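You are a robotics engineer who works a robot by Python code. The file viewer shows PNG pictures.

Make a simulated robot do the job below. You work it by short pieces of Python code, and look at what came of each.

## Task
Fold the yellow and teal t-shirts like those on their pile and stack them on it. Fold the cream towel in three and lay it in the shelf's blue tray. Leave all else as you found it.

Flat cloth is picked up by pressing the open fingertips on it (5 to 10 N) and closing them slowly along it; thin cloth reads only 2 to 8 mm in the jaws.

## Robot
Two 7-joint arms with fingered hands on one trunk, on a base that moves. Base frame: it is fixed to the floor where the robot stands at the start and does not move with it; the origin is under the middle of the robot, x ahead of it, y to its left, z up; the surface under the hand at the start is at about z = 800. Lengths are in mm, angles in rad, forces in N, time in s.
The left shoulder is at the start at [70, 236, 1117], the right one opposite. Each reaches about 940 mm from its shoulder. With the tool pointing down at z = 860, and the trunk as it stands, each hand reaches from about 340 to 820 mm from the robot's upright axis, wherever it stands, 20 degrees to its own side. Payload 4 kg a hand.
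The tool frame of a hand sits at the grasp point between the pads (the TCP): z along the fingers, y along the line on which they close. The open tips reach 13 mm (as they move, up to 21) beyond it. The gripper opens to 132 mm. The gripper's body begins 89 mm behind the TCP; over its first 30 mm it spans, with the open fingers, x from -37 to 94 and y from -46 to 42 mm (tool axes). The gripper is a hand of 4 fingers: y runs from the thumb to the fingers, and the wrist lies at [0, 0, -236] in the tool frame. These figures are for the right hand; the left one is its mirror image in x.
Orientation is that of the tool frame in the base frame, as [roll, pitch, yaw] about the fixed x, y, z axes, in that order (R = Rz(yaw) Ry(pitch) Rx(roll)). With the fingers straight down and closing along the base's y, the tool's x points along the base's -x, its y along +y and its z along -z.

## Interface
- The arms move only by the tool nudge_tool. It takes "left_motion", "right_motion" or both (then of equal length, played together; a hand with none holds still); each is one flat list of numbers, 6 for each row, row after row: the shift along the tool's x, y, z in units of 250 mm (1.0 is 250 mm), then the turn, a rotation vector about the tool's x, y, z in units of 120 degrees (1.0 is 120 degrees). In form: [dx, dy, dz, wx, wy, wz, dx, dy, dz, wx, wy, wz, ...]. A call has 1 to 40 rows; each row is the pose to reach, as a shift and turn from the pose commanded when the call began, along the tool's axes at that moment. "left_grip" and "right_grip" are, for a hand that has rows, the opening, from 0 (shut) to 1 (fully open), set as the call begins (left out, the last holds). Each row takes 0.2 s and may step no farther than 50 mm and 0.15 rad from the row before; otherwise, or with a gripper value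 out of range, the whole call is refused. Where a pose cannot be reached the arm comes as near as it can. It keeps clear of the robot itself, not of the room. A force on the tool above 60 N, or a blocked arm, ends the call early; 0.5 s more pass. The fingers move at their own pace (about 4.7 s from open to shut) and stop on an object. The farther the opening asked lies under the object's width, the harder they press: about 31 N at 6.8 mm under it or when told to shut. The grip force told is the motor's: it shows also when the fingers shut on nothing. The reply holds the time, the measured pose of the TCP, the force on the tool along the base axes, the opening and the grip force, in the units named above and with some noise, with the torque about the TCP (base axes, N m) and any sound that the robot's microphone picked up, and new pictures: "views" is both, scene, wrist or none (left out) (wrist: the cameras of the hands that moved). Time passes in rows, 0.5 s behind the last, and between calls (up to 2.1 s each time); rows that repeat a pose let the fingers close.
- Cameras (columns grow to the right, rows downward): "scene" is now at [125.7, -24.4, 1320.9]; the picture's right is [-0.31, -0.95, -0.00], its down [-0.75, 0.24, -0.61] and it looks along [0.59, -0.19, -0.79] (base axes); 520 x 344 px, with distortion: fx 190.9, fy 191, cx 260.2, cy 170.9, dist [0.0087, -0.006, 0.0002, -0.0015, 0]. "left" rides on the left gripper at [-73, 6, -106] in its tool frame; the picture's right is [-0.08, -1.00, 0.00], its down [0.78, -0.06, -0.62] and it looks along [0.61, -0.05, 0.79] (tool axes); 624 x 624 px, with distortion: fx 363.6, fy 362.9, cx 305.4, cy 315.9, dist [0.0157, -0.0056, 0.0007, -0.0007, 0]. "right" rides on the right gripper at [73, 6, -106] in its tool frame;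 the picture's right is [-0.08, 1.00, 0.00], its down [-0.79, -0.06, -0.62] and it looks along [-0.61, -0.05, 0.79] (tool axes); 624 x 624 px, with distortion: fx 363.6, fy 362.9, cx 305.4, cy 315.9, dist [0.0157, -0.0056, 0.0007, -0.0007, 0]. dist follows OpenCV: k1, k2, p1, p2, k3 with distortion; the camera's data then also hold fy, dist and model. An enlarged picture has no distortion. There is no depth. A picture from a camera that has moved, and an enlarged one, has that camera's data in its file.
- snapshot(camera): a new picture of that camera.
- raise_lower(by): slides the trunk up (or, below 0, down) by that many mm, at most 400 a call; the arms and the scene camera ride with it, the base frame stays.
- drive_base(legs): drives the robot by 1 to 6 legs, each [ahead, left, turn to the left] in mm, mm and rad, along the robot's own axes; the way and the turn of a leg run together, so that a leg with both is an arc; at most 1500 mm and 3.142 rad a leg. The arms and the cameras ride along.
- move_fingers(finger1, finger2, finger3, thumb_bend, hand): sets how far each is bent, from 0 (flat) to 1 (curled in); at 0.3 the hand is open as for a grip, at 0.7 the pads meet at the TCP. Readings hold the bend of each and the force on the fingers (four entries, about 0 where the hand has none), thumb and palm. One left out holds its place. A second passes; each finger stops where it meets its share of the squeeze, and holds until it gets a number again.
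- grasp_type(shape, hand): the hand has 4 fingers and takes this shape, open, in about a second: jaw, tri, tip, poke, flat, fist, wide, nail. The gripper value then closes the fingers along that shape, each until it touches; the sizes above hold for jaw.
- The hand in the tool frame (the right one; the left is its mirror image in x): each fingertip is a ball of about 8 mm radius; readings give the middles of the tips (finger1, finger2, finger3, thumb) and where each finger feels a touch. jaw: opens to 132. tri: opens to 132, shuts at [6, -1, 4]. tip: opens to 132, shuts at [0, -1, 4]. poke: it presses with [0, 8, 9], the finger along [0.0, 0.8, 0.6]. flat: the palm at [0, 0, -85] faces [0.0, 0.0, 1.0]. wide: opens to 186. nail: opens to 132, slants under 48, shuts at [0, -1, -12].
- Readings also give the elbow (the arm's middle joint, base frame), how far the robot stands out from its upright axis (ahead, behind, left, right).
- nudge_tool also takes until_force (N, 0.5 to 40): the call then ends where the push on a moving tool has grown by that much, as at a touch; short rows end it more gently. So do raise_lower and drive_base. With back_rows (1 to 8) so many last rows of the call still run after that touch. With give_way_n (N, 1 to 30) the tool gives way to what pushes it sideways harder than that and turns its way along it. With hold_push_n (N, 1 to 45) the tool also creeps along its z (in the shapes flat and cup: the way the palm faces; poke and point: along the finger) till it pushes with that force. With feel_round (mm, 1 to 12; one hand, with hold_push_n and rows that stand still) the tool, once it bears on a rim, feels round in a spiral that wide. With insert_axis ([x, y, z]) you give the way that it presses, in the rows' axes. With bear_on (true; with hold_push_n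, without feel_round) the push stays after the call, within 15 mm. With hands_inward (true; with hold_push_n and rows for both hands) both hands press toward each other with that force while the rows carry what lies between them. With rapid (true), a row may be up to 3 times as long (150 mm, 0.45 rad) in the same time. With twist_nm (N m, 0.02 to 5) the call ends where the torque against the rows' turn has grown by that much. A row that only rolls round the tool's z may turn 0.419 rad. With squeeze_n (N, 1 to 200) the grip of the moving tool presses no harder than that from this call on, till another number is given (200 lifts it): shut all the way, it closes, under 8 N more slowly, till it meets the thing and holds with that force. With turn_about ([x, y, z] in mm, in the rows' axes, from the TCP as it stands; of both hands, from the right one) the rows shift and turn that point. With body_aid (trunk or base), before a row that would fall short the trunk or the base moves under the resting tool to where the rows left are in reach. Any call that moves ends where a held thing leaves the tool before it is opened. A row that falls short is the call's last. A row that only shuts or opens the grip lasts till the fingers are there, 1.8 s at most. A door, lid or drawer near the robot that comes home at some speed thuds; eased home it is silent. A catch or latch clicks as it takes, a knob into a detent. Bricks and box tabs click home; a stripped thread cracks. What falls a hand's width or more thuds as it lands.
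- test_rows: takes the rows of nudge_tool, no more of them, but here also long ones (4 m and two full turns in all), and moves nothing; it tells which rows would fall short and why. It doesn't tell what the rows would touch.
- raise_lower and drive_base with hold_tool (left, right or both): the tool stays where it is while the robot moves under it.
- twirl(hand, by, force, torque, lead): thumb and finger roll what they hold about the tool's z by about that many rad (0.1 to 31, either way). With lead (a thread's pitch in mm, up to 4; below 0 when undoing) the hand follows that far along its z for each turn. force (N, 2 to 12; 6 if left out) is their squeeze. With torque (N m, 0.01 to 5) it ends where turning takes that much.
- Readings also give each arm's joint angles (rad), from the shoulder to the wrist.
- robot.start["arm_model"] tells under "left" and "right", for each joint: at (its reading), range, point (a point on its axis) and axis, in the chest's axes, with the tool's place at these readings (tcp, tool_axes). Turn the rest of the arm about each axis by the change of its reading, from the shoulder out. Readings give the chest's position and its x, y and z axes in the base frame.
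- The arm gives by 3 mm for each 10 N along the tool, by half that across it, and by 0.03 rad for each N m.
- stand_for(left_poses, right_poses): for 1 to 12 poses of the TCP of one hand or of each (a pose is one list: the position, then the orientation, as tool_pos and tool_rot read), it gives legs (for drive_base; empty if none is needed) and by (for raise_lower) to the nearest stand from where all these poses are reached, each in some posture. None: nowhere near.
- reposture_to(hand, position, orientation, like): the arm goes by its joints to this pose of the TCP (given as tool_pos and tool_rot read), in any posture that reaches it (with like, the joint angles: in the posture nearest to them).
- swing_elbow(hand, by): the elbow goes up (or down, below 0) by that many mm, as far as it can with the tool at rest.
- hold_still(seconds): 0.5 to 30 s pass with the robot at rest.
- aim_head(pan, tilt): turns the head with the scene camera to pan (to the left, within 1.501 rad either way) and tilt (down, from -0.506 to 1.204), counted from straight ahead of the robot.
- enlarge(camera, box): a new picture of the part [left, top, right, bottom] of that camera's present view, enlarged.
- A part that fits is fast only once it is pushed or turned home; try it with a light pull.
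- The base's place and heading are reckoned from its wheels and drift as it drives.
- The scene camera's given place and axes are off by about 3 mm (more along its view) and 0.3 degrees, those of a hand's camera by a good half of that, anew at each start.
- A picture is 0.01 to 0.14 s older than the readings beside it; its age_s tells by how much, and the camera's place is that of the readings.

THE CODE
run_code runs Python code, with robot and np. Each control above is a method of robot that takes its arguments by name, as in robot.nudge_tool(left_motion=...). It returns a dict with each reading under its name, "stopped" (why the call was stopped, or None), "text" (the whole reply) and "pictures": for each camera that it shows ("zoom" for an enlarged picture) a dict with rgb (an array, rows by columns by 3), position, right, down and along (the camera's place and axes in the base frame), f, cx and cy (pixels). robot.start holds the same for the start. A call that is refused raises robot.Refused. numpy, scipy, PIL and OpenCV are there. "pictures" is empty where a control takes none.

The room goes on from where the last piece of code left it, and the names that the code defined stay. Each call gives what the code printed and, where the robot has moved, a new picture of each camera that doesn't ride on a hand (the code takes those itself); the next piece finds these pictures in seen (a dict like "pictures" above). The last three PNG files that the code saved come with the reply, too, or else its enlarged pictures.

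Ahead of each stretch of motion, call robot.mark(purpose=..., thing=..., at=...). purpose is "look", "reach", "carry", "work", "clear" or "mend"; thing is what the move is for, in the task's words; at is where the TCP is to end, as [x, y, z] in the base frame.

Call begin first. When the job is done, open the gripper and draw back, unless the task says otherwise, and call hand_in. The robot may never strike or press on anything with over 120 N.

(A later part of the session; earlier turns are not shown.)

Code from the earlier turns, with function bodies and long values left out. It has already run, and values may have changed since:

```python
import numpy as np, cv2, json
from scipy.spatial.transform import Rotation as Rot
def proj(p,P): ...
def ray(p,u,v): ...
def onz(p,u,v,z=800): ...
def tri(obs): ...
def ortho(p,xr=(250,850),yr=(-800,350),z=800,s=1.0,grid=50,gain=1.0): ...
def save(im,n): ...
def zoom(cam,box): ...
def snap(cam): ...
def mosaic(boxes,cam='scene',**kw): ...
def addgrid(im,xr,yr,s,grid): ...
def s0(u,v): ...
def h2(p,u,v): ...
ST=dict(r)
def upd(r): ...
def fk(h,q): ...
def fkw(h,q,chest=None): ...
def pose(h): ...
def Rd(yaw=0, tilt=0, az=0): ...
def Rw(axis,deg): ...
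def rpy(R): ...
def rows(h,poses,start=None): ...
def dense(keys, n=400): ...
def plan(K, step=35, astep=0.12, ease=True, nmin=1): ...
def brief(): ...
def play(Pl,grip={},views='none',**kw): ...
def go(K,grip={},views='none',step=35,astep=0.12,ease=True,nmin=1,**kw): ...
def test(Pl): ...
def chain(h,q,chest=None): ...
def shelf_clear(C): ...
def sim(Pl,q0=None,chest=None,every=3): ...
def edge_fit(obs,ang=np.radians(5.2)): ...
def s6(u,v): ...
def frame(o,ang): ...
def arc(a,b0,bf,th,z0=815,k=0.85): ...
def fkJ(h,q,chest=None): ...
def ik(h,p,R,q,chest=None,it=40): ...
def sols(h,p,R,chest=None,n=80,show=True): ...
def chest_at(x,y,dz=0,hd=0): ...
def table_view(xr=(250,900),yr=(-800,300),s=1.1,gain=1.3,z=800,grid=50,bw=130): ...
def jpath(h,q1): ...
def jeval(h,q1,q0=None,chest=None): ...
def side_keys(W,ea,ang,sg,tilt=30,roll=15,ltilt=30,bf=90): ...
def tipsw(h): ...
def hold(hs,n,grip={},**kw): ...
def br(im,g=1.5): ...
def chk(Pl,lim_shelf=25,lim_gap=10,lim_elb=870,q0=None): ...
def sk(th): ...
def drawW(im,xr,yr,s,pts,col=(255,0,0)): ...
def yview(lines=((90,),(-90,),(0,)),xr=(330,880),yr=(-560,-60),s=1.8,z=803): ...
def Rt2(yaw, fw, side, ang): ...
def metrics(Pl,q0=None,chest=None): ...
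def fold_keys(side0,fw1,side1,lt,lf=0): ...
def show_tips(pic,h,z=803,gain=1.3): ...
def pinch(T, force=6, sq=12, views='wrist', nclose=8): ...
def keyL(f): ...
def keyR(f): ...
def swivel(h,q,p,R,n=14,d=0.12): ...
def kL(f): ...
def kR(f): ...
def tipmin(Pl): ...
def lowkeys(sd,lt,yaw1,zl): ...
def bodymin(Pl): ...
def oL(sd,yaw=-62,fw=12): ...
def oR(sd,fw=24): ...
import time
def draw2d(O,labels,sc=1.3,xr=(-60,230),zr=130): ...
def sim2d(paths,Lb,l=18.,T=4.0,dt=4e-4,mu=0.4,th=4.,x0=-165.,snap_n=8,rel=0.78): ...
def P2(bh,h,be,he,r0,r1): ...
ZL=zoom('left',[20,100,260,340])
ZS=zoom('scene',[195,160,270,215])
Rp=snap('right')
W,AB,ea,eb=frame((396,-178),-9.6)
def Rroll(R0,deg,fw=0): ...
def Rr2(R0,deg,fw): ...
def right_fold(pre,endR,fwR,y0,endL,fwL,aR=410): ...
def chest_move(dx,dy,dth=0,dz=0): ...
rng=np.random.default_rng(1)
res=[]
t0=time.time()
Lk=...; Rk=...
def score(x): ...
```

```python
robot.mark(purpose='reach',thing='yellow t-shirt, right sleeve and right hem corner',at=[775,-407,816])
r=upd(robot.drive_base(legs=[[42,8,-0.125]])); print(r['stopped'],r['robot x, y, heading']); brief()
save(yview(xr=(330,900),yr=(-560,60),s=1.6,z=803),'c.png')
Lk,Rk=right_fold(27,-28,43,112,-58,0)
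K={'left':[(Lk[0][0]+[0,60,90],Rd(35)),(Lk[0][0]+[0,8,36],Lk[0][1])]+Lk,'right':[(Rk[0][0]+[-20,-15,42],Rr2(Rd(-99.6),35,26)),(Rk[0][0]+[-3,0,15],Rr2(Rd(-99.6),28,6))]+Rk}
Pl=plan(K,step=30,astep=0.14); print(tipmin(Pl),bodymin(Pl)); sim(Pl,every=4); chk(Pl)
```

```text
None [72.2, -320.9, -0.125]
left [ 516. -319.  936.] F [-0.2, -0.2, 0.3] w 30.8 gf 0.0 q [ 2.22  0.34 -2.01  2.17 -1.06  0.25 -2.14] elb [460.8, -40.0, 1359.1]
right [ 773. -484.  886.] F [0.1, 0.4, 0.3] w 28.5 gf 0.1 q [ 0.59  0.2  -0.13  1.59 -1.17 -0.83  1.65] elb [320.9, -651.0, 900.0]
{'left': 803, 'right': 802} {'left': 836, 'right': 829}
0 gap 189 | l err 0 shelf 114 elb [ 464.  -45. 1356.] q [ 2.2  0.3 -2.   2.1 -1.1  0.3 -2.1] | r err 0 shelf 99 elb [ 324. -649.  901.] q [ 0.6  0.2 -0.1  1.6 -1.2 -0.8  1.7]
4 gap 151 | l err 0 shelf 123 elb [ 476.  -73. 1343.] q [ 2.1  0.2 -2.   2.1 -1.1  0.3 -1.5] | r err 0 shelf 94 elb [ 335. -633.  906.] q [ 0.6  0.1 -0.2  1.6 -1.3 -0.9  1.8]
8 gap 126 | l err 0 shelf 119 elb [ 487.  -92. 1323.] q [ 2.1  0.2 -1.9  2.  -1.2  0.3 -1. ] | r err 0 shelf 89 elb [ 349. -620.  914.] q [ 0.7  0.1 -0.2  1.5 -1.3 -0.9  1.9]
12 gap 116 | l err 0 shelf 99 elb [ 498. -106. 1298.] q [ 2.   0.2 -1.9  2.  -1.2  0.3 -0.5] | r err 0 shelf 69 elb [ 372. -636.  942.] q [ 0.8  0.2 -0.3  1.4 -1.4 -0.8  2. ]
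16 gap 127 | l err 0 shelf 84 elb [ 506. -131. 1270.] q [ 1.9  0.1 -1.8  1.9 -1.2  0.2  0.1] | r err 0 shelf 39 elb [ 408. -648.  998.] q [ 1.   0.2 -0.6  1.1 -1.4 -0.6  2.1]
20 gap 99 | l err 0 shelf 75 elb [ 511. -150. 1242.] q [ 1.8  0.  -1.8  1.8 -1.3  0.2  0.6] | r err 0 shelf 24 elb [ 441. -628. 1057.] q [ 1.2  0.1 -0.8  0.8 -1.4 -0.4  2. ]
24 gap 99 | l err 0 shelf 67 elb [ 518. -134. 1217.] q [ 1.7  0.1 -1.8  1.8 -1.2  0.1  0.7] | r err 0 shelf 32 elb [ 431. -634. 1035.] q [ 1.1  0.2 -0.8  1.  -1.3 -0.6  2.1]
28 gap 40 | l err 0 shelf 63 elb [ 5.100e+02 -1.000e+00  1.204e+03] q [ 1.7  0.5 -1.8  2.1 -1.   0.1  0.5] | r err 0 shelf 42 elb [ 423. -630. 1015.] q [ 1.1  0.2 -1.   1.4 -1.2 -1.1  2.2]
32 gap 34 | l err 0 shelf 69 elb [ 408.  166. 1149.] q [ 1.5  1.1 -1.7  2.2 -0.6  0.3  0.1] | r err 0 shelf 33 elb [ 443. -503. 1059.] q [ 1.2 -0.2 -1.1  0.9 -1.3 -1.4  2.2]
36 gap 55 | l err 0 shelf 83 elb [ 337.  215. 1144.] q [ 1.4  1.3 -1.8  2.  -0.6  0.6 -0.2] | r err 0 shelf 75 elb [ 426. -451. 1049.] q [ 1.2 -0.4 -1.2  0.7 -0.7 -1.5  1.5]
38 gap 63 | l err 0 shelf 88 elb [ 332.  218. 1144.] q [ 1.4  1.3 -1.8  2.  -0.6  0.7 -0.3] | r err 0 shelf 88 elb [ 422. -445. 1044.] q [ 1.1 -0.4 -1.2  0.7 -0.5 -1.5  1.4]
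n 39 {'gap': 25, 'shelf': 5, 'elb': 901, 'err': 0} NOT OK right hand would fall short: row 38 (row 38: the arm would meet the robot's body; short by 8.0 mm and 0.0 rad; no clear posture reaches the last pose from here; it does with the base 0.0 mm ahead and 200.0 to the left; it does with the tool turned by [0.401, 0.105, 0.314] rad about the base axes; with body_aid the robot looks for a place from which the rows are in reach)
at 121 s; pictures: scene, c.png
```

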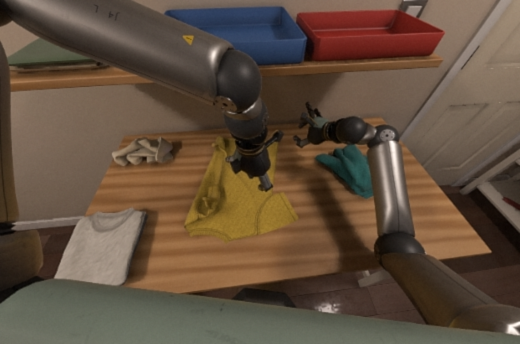

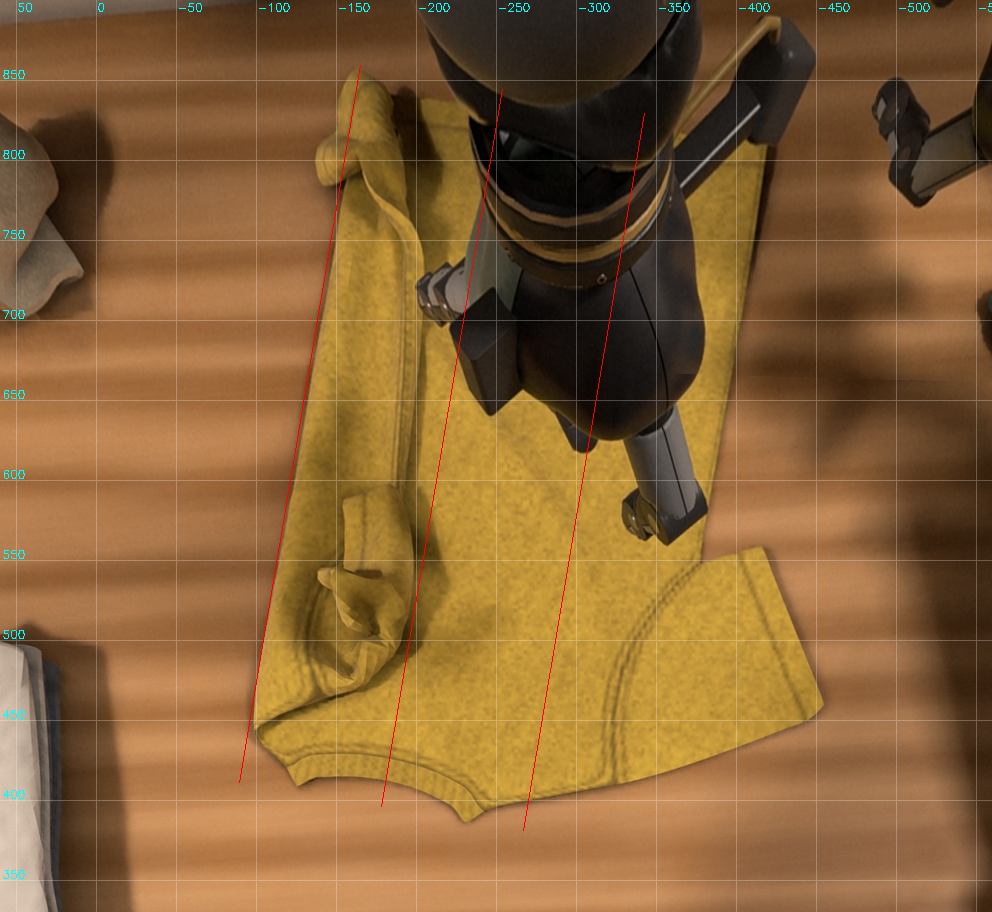

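```python
W,AB,ea,eb=frame((398,-178),-9.5)
Lk,Rk=right_fold(28,-24,45,112,-58,0)
pl=np.array([491,-433,834.]); pr=np.array([772,-409,833.])
K={'left':[(pl+[0,55,80],Rd(35)),(pl+[0,4,20],Rd(100)),(pl,Rd(112))],'right':[(pr+[-15,-30,32],Rr2(Rd(-99.5),36,27)),(pr+[-4,-5,8],Rr2(Rd(-99.5),31,17)),(pr,Rr2(Rd(-99.5),30,11))]}
Pl=plan(K,step=32,astep=0.14); print(tipmin(Pl),bodymin(Pl))
if chk(Pl,lim_gap=20):
    r=play(Pl,grip={'left':0.21,'right':0.21},views='wrist'); brief(); C=chain('right',ST['right_joint angles']); print(shelf_clear(C),np.round(C[19]),np.round(C[29]))
    save(show_tips(r['pictures']['left'],'left'),'a.png'); save(show_tips(r['pictures']['right'],'right',gain=1.6),'b.png')
```

```text
{'left': 821, 'right': 817} {'left': 879, 'right': 855}
n 23 {'gap': 98, 'shelf': 36, 'elb': 901, 'err': 0} OK 
left [ 491. -433.  834.] F [-0.1, -0.3, 0.0] w 26.9 gf 0.1 q [ 1.8   0.01 -1.88  1.77 -1.23  0.17  0.69] elb [509.0, -162.1, 1237.9]
right [ 773. -409.  833.] F [0.3, 0.2, 0.5] w 28.5 gf 0.1 q [ 1.12  0.2  -0.75  0.96 -1.36 -0.44  2.05] elb [427.2, -648.9, 1037.0]
28.373493665357728 [ 697. -577. 1084.] [ 706. -516. 1036.]
at 126 s; pictures: scene, a.png, b.png
```

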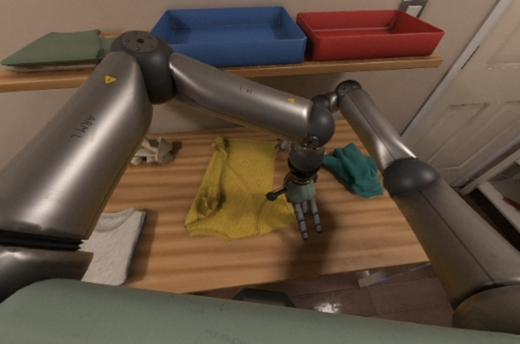

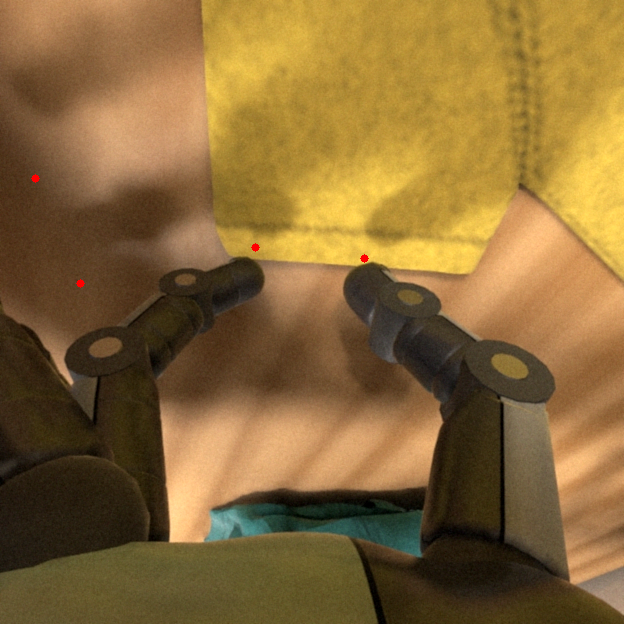

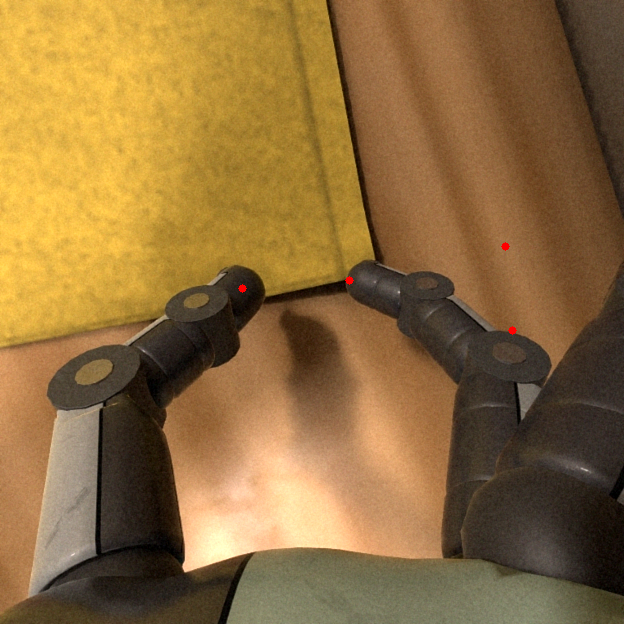

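```python
Rp=r['pictures']['right']; Lp=r['pictures']['left']
e1=onz(Rp,0,347,803); e2=onz(Rp,345,283,803); c=onz(Rp,372,262,803); print(np.round(e1),np.round(e2),np.round(c))
s1=onz(Lp,232,257,803); s2=onz(Lp,470,274,803); print(np.round(s1),np.round(s2))
RR=Rr2(Rd(-99.5),29,0); d=(e2-e1)/np.linalg.norm(e2-e1); n=np.array([-d[1],d[0],0])
pr=e2-d*26+n*5.5; pr-=RR[:,2]*5; pr[2]=818; 
ds=(s2-s1)/np.linalg.norm(s2-s1); pl=s1+ds*36+7.5*np.array([-ds[1],ds[0],0]); pl[2]=819; print(pl,pr,AB(*pl[:2]),AB(*pr[:2]))
T={'left':(pl,Rd(112)),'right':(pr,RR)}
Pl=plan({h:[T[h]] for h in T},step=10,astep=0.07); print(tipmin(Pl))
if chk(Pl,lim_shelf=15):
    play(Pl); C=chain('right',ST['right_joint angles']); print(shelf_clear(C))
    def pinch0(hs,force=6,sq=12,views='wrist',nclose=8):
        for i in range(3):
            r=hold(hs,5 if i==0 else 3,hold_push_n=force)
            if all(ST[h+'_wrist_force'][2]>force*0.6 for h in hs): break
        brief()
        r=hold(hs,nclose,grip={h:0 for h in hs},hold_push_n=force,squeeze_n=sq,views=views); brief()
        for h in hs: print(h,ST[h+'_fingertips'],ST[h+'_bend'])
        return r
    r=pinch0(['left','right'])
    save(br(r['pictures']['left']['rgb'],1.3),'a.png'); save(br(r['pictures']['right']['rgb'],1.6),'b.png'); save(yview(xr=(330,900),yr=(-560,60),s=1.6,z=803),'c.png')
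```

```text
[ 653. -392.  803.] [ 794. -414.  803.] [ 809. -409.  803.]
[ 463. -449.  803.] [ 560. -410.  803.]
[ 493.93727911 -428.83034414  819.        ] [ 769.04939727 -406.56867532  818.        ] (136.02050481791125, -231.55613861837244) (403.6853906184374, -164.19317875862316)
{'left': 805, 'right': 806}
n 5 {'gap': 46, 'shelf': 11, 'elb': 1045, 'err': 0} NOT OK
at 126 s; pictures: scene
```

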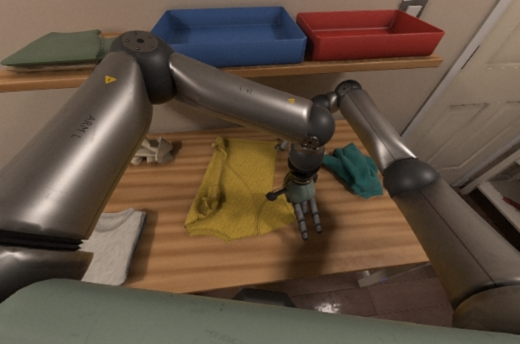

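```python
for off,fwx,sd in [(10,2.5,29),(14,2.5,30)]:
    az=-9.5-off; e=np.array([np.cos(np.radians(az)),np.sin(np.radians(az)),0]); n2=np.array([-e[1],e[0],0])
    RR=Rw(n2,-fwx)@Rw(e,sd)@Rd(az-90)
    pr=e2-d*27+n*(4+22*np.sin(np.radians(off))); pr-=RR[:,2]*5; pr[2]=818
    Pl=plan({'left':[(pl,Rd(112))],'right':[(pr,RR)]},step=10,astep=0.07); print(tipmin(Pl)); sim(Pl,every=1); print(np.round(np.array(ST['right_fingertips'])@RR.T+pr))
```

```text
{'left': 805, 'right': 805}
0 gap 101 | l err 0 shelf 77 elb [ 511. -163. 1235.] q [ 1.8  0.  -1.9  1.8 -1.2  0.2  0.7] | r err 0 shelf 32 elb [ 431. -644. 1040.] q [ 1.1  0.2 -0.8  0.9 -1.4 -0.4  2. ]
1 gap 99 | l err 0 shelf 76 elb [ 511. -162. 1232.] q [ 1.8  0.  -1.9  1.7 -1.2  0.2  0.7] | r err 0 shelf 34 elb [ 434. -638. 1043.] q [ 1.1  0.2 -0.8  0.9 -1.4 -0.4  2.1]
2 gap 96 | l err 0 shelf 76 elb [ 512. -162. 1230.] q [ 1.8  0.  -1.9  1.7 -1.2  0.2  0.7] | r err 0 shelf 34 elb [ 437. -633. 1049.] q [ 1.2  0.2 -0.8  0.8 -1.4 -0.4  2.1]
3 gap 94 | l err 0 shelf 75 elb [ 512. -162. 1228.] q [ 1.8  0.  -1.9  1.7 -1.2  0.1  0.7] | r err 0 shelf 35 elb [ 439. -630. 1053.] q [ 1.2  0.1 -0.8  0.8 -1.4 -0.4  2.1]
4 gap 93 | l err 0 shelf 75 elb [ 512. -162. 1227.] q [ 1.8  0.  -1.9  1.7 -1.2  0.1  0.7] | r err 0 shelf 35 elb [ 440. -629. 1055.] q [ 1.2  0.1 -0.8  0.8 -1.4 -0.4  2.1]
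[[ 868. -425.  844.]
 [ 791. -409.  815.]
 [ 856. -463.  822.]
 [ 746. -394.  813.]]
{'left': 805, 'right': 805}
0 gap 102 | l err 0 shelf 77 elb [ 511. -163. 1235.] q [ 1.8  0.  -1.9  1.8 -1.2  0.2  0.7] | r err 0 shelf 32 elb [ 430. -645. 1038.] q [ 1.1  0.2 -0.8  0.9 -1.4 -0.4  2.1]
1 gap 100 | l err 0 shelf 76 elb [ 511. -162. 1232.] q [ 1.8  0.  -1.9  1.7 -1.2  0.2  0.7] | r err 0 shelf 36 elb [ 431. -641. 1038.] q [ 1.1  0.2 -0.7  0.9 -1.4 -0.4  2.1]
2 gap 98 | l err 0 shelf 76 elb [ 512. -162. 1230.] q [ 1.8  0.  -1.9  1.7 -1.2  0.2  0.7] | r err 0 shelf 39 elb [ 432. -637. 1038.] q [ 1.1  0.2 -0.7  0.9 -1.4 -0.5  2.2]
3 gap 96 | l err 0 shelf 75 elb [ 512. -162. 1228.] q [ 1.8  0.  -1.9  1.7 -1.2  0.1  0.7] | r err 0 shelf 41 elb [ 432. -634. 1038.] q [ 1.1  0.2 -0.7  0.9 -1.4 -0.5  2.2]
4 gap 96 | l err 0 shelf 75 elb [ 512. -162. 1227.] q [ 1.8  0.  -1.9  1.7 -1.2  0.1  0.7] | r err 0 shelf 42 elb [ 433. -634. 1038.] q [ 1.1  0.2 -0.7  0.9 -1.4 -0.5  2.2]
[[ 867. -431.  844.]
 [ 790. -409.  815.]
 [ 852. -468.  822.]
 [ 747. -391.  813.]]
at 126 s; pictures: none, as the robot has not moved
```

```python
off,fwx,sd=10,2.0,29
az=-9.5-off; e=np.array([np.cos(np.radians(az)),np.sin(np.radians(az)),0]); n2=np.array([-e[1],e[0],0])
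RR=Rw(n2,-fwx)@Rw(e,sd)@Rd(az-90); pr=e2-d*27+n*(4+22*np.sin(np.radians(off))); pr-=RR[:,2]*5; pr[2]=818
Pl=plan({'left':[(pl,Rd(112))],'right':[(pr,RR)]},step=10,astep=0.07)
def pinch0(hs,force=6,sq=12,views='wrist',nclose=8):
    for i in range(3):
        r=hold(hs,5 if i==0 else 3,hold_push_n=force)
        if all(ST[h+'_wrist_force'][2]>force*0.6 for h in hs): break
    brief()
    r=hold(hs,nclose,grip={h:0 for h in hs},hold_push_n=force,squeeze_n=sq,views=views); brief()
    for h in hs: print(h,ST[h+'_fingertips'],ST[h+'_bend'])
    return r
if chk(Pl,lim_shelf=20):
    play(Pl); print(shelf_clear(chain('right',ST['right_joint angles'])))
    r=pinch0(['left','right'])
    save(br(r['pictures']['left']['rgb'],1.3),'a.png'); save(br(r['pictures']['right']['rgb'],1.6),'b.png'); save(yview(xr=(330,900),yr=(-560,60),s=1.6,z=803),'c.png')
```

```text
n 5 {'gap': 93, 'shelf': 32, 'elb': 1040, 'err': 0} OK 
34.30071106926039
left [ 493. -429.  814.] F [0.0, -0.8, 4.6] w 29.2 gf 0.2 q [ 1.77  0.01 -1.91  1.76 -1.2   0.13  0.67] elb [512.2, -160.9, 1224.9]
right [ 769. -400.  812.] F [-1.2, -0.6, 6.4] w 28.9 gf 0.0 q [ 1.17  0.12 -0.77  0.75 -1.38 -0.42  2.09] elb [439.2, -620.0, 1051.9]
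left [ 494. -429.  815.] F [0.3, -0.5, 5.9] w 0.0 gf 11.6 q [ 1.77  0.01 -1.91  1.75 -1.21  0.13  0.67] elb [512.2, -160.9, 1224.9]
right [ 770. -398.  812.] F [-0.8, 0.3, 6.3] w 0.0 gf 12.4 q [ 1.17  0.12 -0.77  0.76 -1.38 -0.43  2.09] elb [439.1, -621.0, 1051.1]
left [[-22.6, 78.3, 3.0], [0.2, 5.5, 6.0], [23.0, 78.3, 2.6], [-0.1, -11.7, 4.2]] [0.27, 0.71, 0.25, 0.69]
right [[22.9, 89.3, -1.5], [-0.1, 4.8, 7.0], [-23.4, 82.1, 2.3], [-0.3, -12.4, 3.5]] [0.15, 0.71, 0.23, 0.69]
at 133 s; pictures: scene, a.png, b.png, c.png
```

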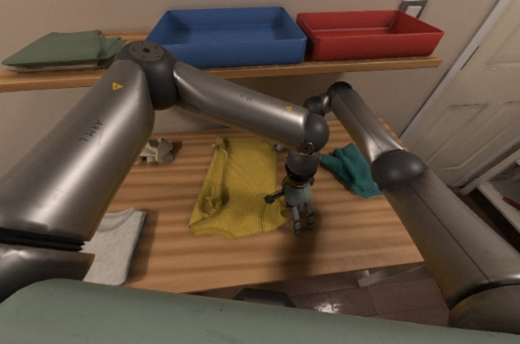

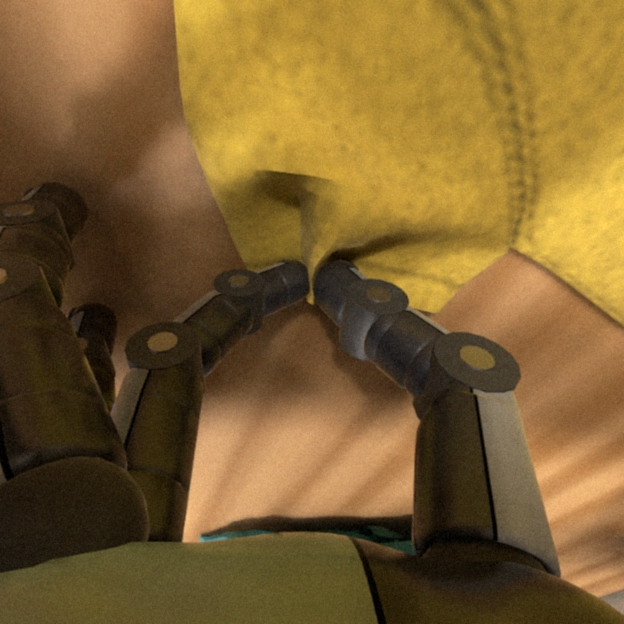

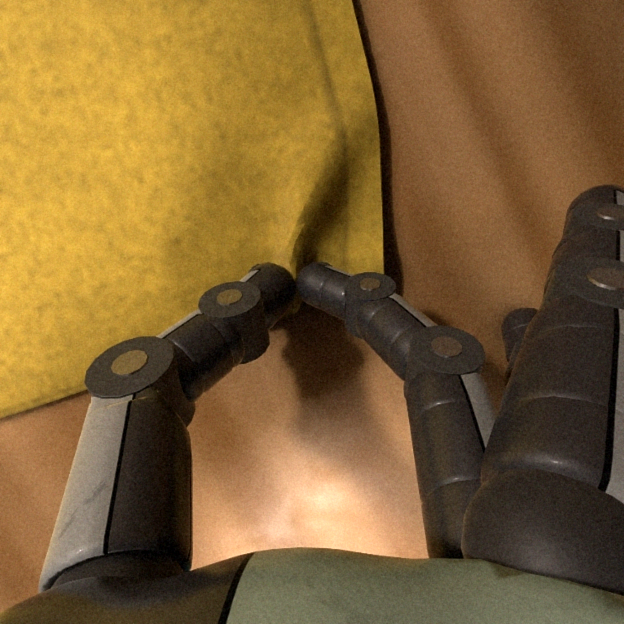

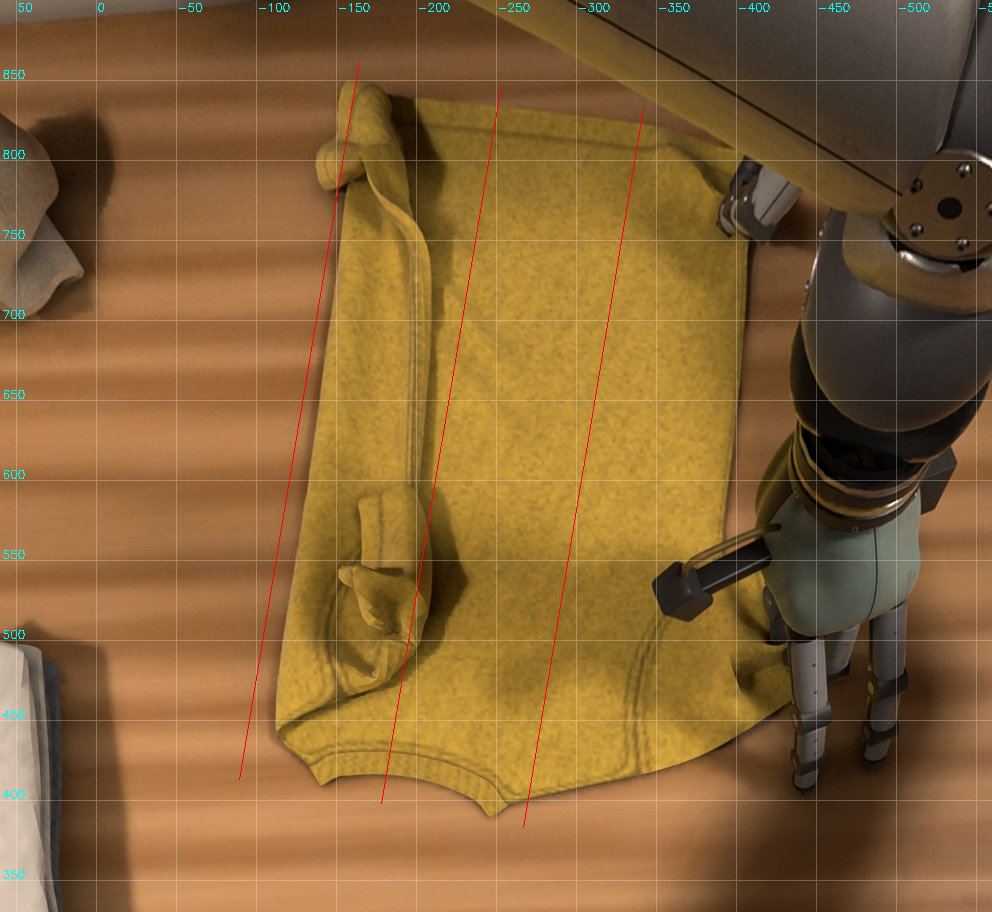

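```python
W,AB,ea,eb=frame((400,-194),-7.2)
print(AB(*pose('left')[0][:2]),AB(*pose('right')[0][:2]))
R0=Rd(-100); L0=Rd(112)
Rk=[(W(393,-b,z),Rr2(R0,s,fw)) for b,z,s,fw in[(153,822,28,26),(142,840,13,42),(116,854,-8,47),(88,856,-20,47),(62,849,-23,46),(42,840,-23,44)]]
Lk=[(W(123,-b,z),Rr2(Rd(y),s,0)) for b,z,s,y in[(212,838,-8,110),(178,872,-26,104),(130,892,-46,98),(80,892,-56,92),(30,878,-58,88),(-9,856,-56,86)]]
Pl=plan({'left':Lk,'right':Rk},step=18,astep=0.1); print(tipmin(Pl),bodymin(Pl)); sim(Pl,every=3); chk(Pl)
robot.mark(purpose='work',thing='yellow t-shirt, fold right side in',at=Lk[-1][0].tolist())
Pl=plan({'left':Lk[:2],'right':Rk[:2]},step=18,astep=0.1)
if chk(Pl,lim_shelf=20):
    r=play(Pl,views='wrist'); brief(); print(shelf_clear(chain('right',ST['right_joint angles'])))
    save(br(r['pictures']['left']['rgb'],1.3),'a.png'); save(br(r['pictures']['right']['rgb'],1.6),'b.png'); save(yview(xr=(330,900),yr=(-560,60),s=1.6,z=803),'c.png')
```

```text
(122.78623663459103, -221.1546745902384) (392.5146628099941, -156.539226646731)
{'left': 803, 'right': 799} {'left': 829, 'right': 827}
0 gap 96 | l err 0 shelf 74 elb [ 513. -155. 1225.] q [ 1.8  0.  -1.9  1.8 -1.2  0.1  0.7] | r err 0 shelf 45 elb [ 433. -629. 1040.] q [ 1.1  0.1 -0.8  0.8 -1.3 -0.5  2.1]
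3 gap 90 | l err 0 shelf 65 elb [ 518. -107. 1230.] q [ 1.8  0.2 -1.9  1.9 -1.1  0.1  0.6] | r err 0 shelf 65 elb [ 395. -669.  989.] q [ 1.   0.3 -0.8  1.3 -1.1 -0.6  2.1]
6 gap 53 | l err 0 shelf 64 elb [ 510.  -11. 1221.] q [ 1.8  0.4 -1.8  2.  -1.   0.1  0.4] | r err 0 shelf 74 elb [ 395. -665.  986.] q [ 1.   0.3 -0.9  1.5 -1.  -0.9  2.1]
9 gap 34 | l err 0 shelf 74 elb [ 472.   88. 1194.] q [ 1.7  0.8 -1.8  2.2 -0.8  0.1  0.2] | r err 0 shelf 67 elb [ 414. -629. 1000.] q [ 1.   0.2 -1.   1.4 -1.  -1.2  2.1]
12 gap 27 | l err 0 shelf 75 elb [ 414.  161. 1165.] q [ 1.6  1.  -1.8  2.2 -0.6  0.2 -0.2] | r err 0 shelf 58 elb [ 431. -569. 1017.] q [ 1.1 -0.  -1.1  1.2 -1.1 -1.4  2.1]
15 gap 33 | l err 0 shelf 87 elb [ 366.  199. 1154.] q [ 1.6  1.2 -1.9  2.1 -0.5  0.4 -0.4] | r err 0 shelf 57 elb [ 436. -513. 1036.] q [ 1.1 -0.2 -1.2  1.  -1.1 -1.5  2. ]
18 gap 47 | l err 0 shelf 94 elb [ 341.  214. 1152.] q [ 1.5  1.3 -1.9  2.1 -0.5  0.5 -0.6] | r err 0 shelf 61 elb [ 434. -478. 1050.] q [ 1.2 -0.3 -1.2  0.9 -1.  -1.4  1.9]
21 gap 61 | l err 0 shelf 97 elb [ 333.  218. 1152.] q [ 1.5  1.3 -1.9  2.  -0.5  0.6 -0.7] | r err 0 shelf 69 elb [ 430. -464. 1049.] q [ 1.2 -0.3 -1.2  0.8 -0.9 -1.4  1.8]
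n 22 {'gap': 26, 'shelf': 45, 'elb': 985, 'err': 0} OK 
n 10 {'gap': 39, 'shelf': 45, 'elb': 985, 'err': 0} OK 
left [ 500. -386.  869.] F [0.2, -0.4, 0.1] w 0.0 gf 12.3 q [ 1.73  0.57 -1.82  2.1  -0.91  0.06  0.34] elb [499.0, 28.1, 1209.0]
right [ 772. -384.  835.] F [-0.3, 0.8, 0.2] w 0.0 gf 5.4 q [ 0.96  0.26 -1.    1.5  -0.94 -1.06  2.12] elb [395.9, -661.0, 985.2]
83.12962017286083
at 141 s; pictures: scene, a.png, b.png, c.png
```

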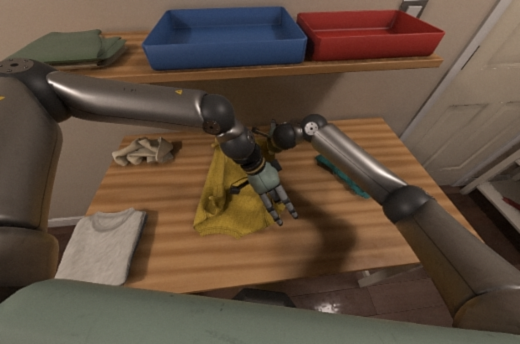

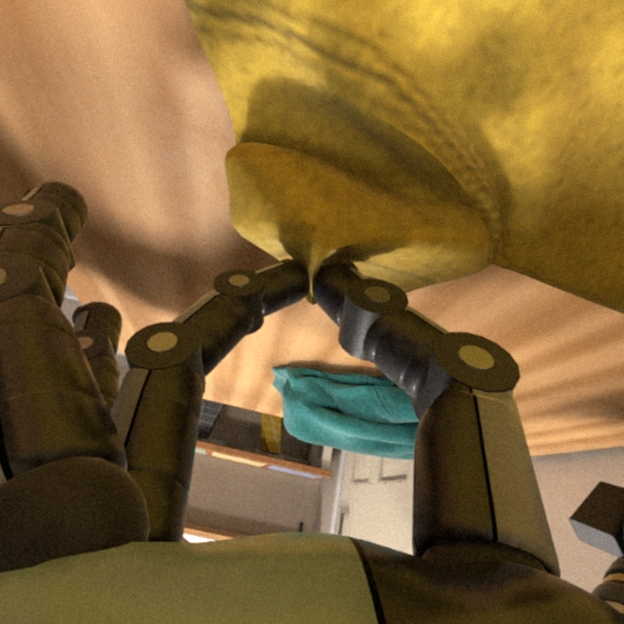

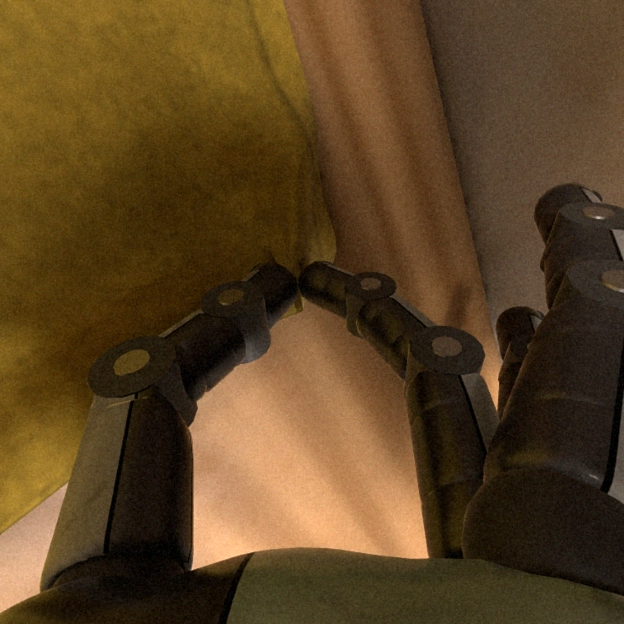

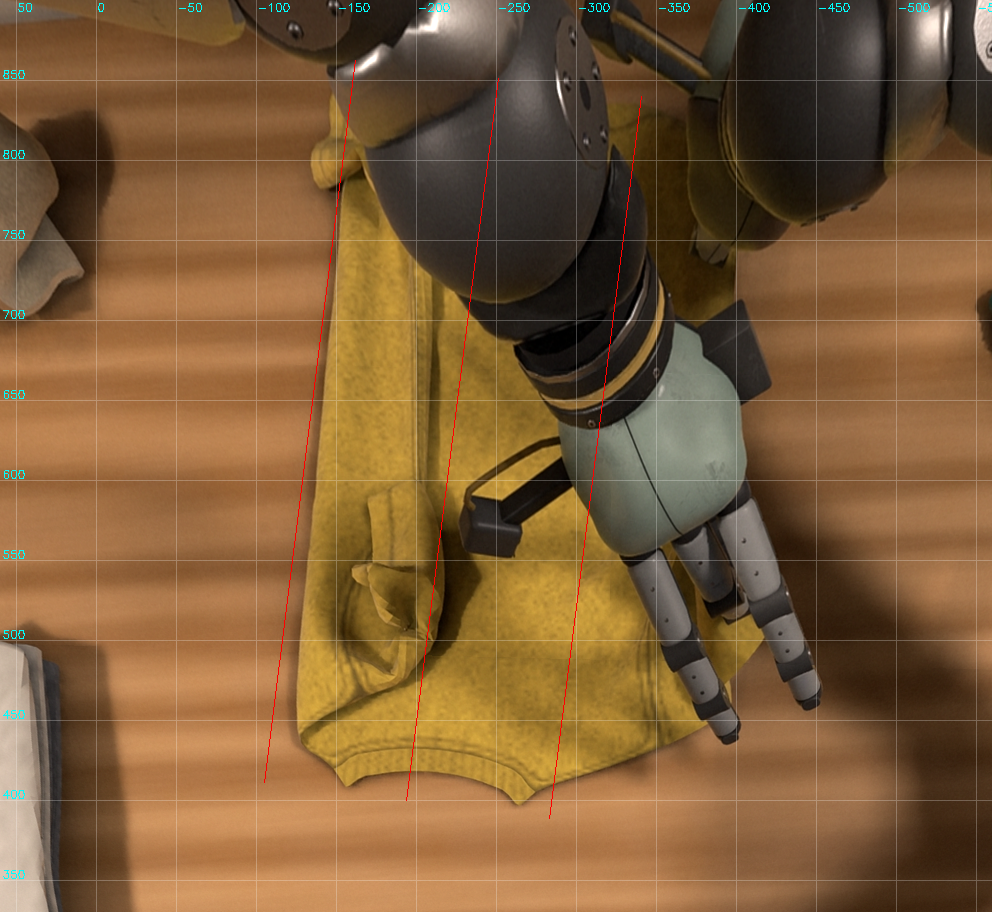

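```python
W,AB,ea,eb=frame((403,-211),-4.8)
print(AB(*pose('left')[0][:2]),AB(*pose('right')[0][:2]))
Rk=[(W(384,-b,z),Rr2(R0,s,fw)) for b,z,s,fw in[(116,852,-8,46),(88,856,-20,47),(66,851,-23,46)]]
Lk=[(W(114,-b,z),Rr2(Rd(y),s,0)) for b,z,s,y in[(128,888,-44,99),(80,891,-56,94),(36,880,-58,91)]]
Pl=plan({'left':Lk,'right':Rk},step=18,astep=0.1); print(tipmin(Pl),bodymin(Pl))
if chk(Pl,lim_shelf=20):
    r=play(Pl,views='wrist'); brief(); print(shelf_clear(chain('right',ST['right_joint angles'])))
    save(br(r['pictures']['left']['rgb'],1.3),'a.png'); save(br(r['pictures']['right']['rgb'],1.6),'b.png'); save(yview(xr=(330,900),yr=(-560,60),s=1.6,z=808),'c.png')
```

```text
(111.48599293354056, -166.0534654249123) (382.42326945307383, -141.99765132149813)
{'left': 858, 'right': 819} {'left': 848, 'right': 831}
n 11 {'gap': 29, 'shelf': 58, 'elb': 989, 'err': 0} OK 
left [ 513. -256.  881.] F [0.2, -0.6, 0.6] w 0.0 gf 11.6 q [ 1.5   1.27 -1.87  2.15 -0.47  0.42 -0.48] elb [345.0, 210.1, 1147.9]
right [ 781. -309.  851.] F [-0.1, 0.7, 0.4] w 0.0 gf 5.4 q [ 1.14 -0.19 -1.18  1.01 -1.06 -1.46  1.98] elb [434.0, -504.9, 1037.0]
59.842584698913114
at 150 s; pictures: scene, a.png, b.png, c.png
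```

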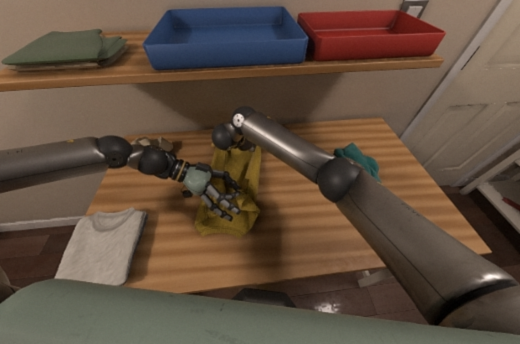

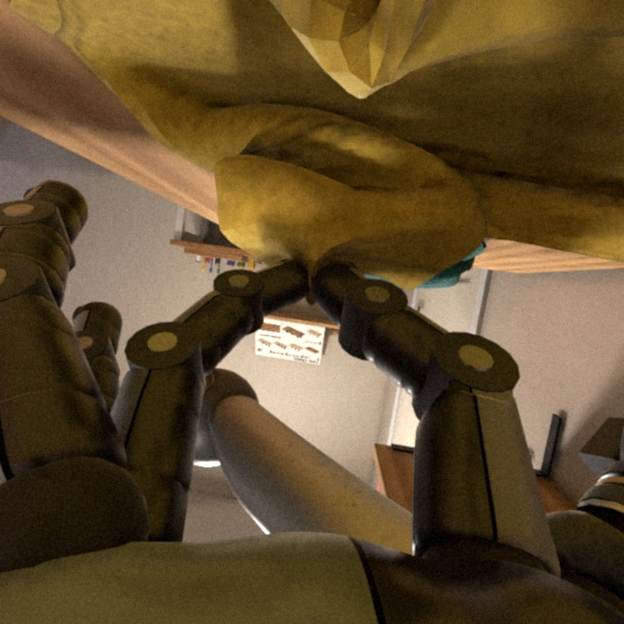

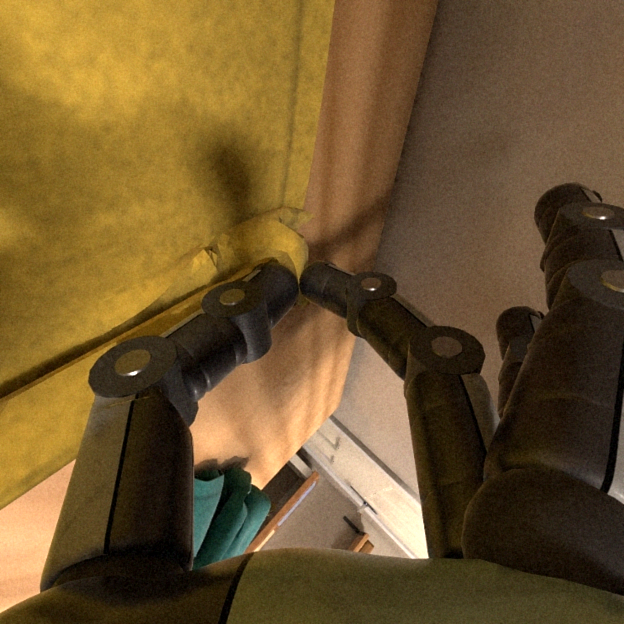

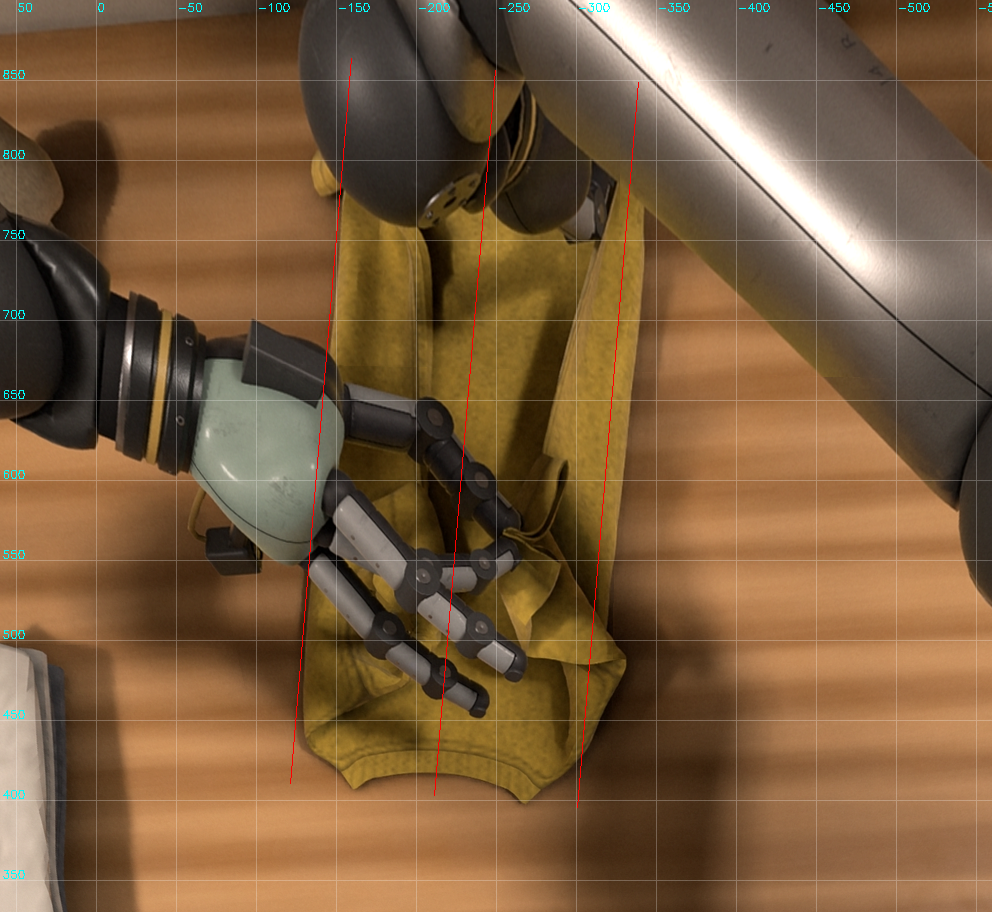

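```python
Rk=[(W(385,-b,z),Rr2(R0,s,fw)) for b,z,s,fw in[(55,846,-24,45),(45,838,-24,43)]]
Lk=[(W(a,-b,z),Rr2(Rd(y),s,0)) for a,b,z,s,y in[(124,8,874,-58,86),(134,-16,862,-58,80)]]
Pl=plan({'left':Lk,'right':Rk},step=14,astep=0.1); print(tipmin(Pl),bodymin(Pl))
if chk(Pl,lim_shelf=20):
    r=play(Pl,views='wrist'); brief()
    save(br(r['pictures']['left']['rgb'],1.3),'a.png'); save(br(r['pictures']['right']['rgb'],1.6),'b.png'); save(yview(xr=(330,900),yr=(-560,60),s=1.6,z=808),'c.png')
```

```text
{'left': 827, 'right': 819} {'left': 830, 'right': 826}
n 7 {'gap': 42, 'shelf': 61, 'elb': 1039, 'err': 0} OK 
left [ 538. -206.  862.] F [0.0, -0.4, 0.5] w 0.0 gf 11.6 q [ 1.52  1.31 -1.94  2.02 -0.48  0.56 -0.79] elb [332.9, 217.1, 1151.1]
right [ 782. -288.  838.] F [0.2, 1.1, 0.2] w 0.0 gf 4.7 q [ 1.16 -0.3  -1.21  0.83 -0.98 -1.42  1.92] elb [430.9, -470.0, 1048.9]
at 156 s; pictures: scene, a.png, b.png, c.png
```

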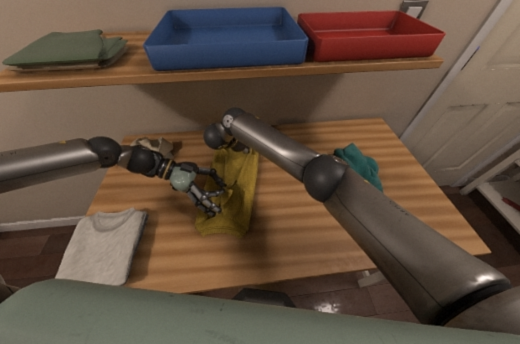

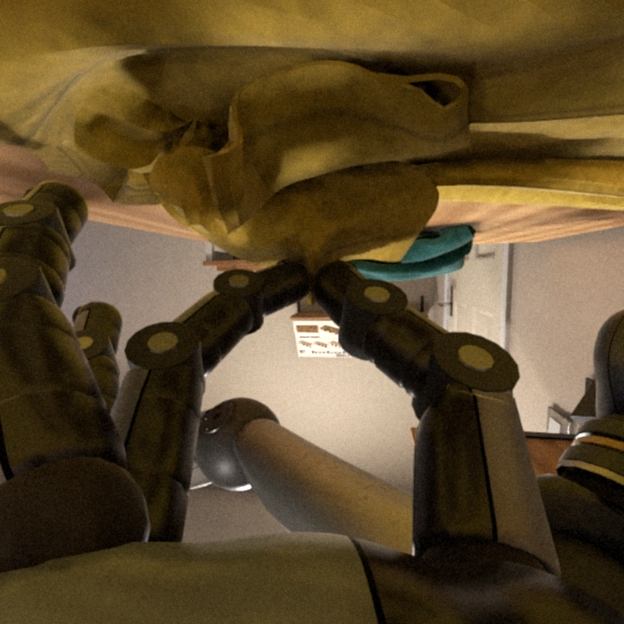

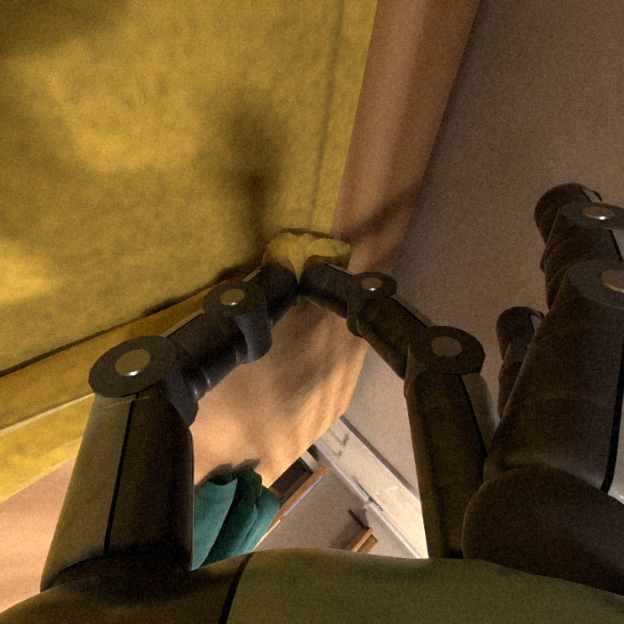

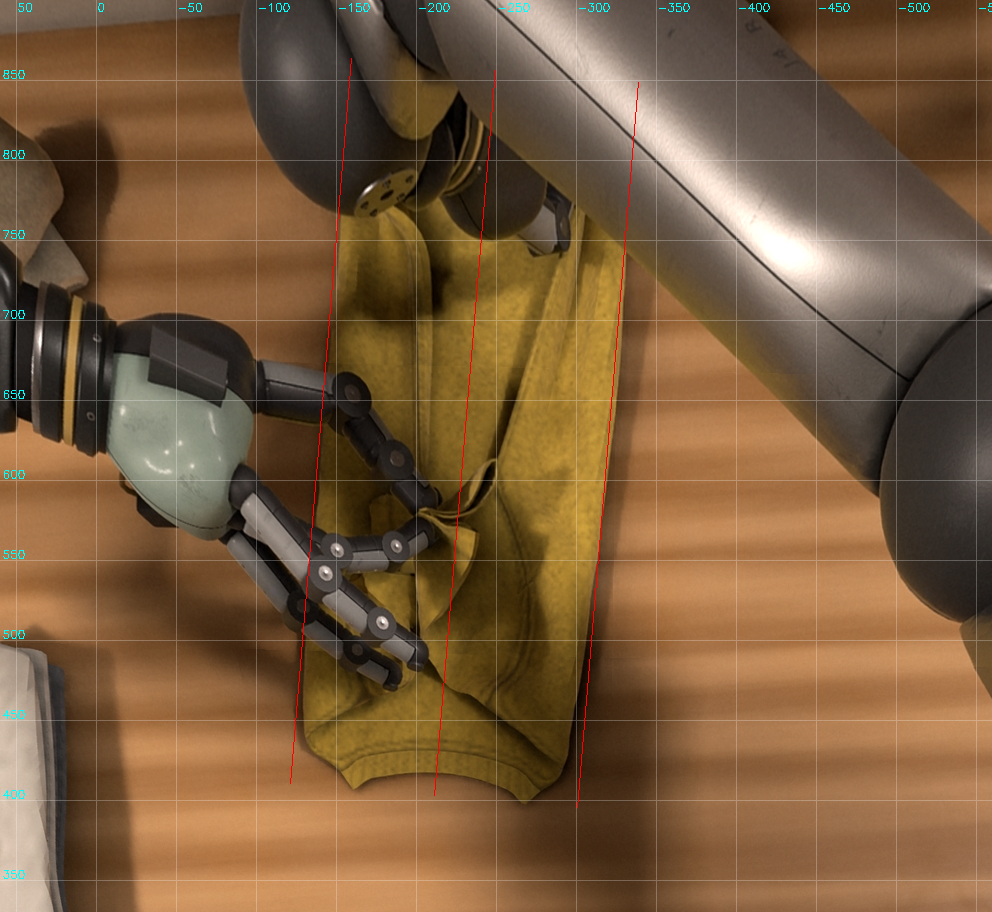

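```python
pL,RL=pose('left'); pR,RR=pose('right')
Pl=plan({'left':[(W(134,11,851),RL)],'right':[(pR+[0,0,-3],RR)]},step=8,ease=False); print(bodymin(Pl)); play(Pl); brief()
robot.mark(purpose='clear',thing='yellow t-shirt',at=[450,-90,930])
r=hold(['left','right'],6,grip={'left':0.22,'right':0.22})
pL,RL=pose('left'); pR,RR=pose('right')
K={'left':[(pL-30*RL[:,2]+[0,0,8],RL),(np.array([470,-80,935.]),Rr2(Rd(110),-25,0))],'right':[(pR-25*RR[:,2]+[0,10,0],RR),(np.array([690,-390,905.]),Rr2(Rd(-85),15,45))]}
Pl=plan(K,step=35); print(tipmin(Pl),bodymin(Pl))
if chk(Pl,lim_gap=20):
    r=play(Pl,views='wrist'); brief()
    save(br(r['pictures']['left']['rgb'],1.3),'a.png'); save(br(r['pictures']['right']['rgb'],1.5),'b.png'); save(yview(xr=(330,900),yr=(-500,60),s=1.7,z=806),'c.png')
```

```text
{'left': 818, 'right': 823}
left [ 538. -211.  851.] F [-0.1, -0.4, 0.5] w 0.0 gf 11.8 q [ 1.5   1.29 -1.94  2.01 -0.46  0.54 -0.8 ] elb [339.1, 213.9, 1148.0]
right [ 782. -288.  836.] F [0.1, 1.0, 0.2] w 0.0 gf 5.1 q [ 1.16 -0.29 -1.21  0.83 -0.98 -1.41  1.92] elb [431.0, -472.0, 1048.1]
{'left': 828, 'right': 813} {'left': 824, 'right': 827}
n 10 {'gap': 44, 'shelf': 53, 'elb': 881, 'err': 0} OK 
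left [470. -81. 934.] F [0.0, -0.3, 0.4] w 29.6 gf 0.0 q [ 1.91  1.52 -1.69  2.35 -1.35  0.42 -0.17] elb [265.0, 244.0, 1179.1]
right [ 690. -391.  905.] F [0.1, 0.7, 0.3] w 30.0 gf 0.0 q [ 0.46 -0.1  -0.28  1.91 -1.2  -1.54  1.42] elb [299.0, -540.9, 870.1]
at 164 s; pictures: scene, a.png, b.png, c.png
```

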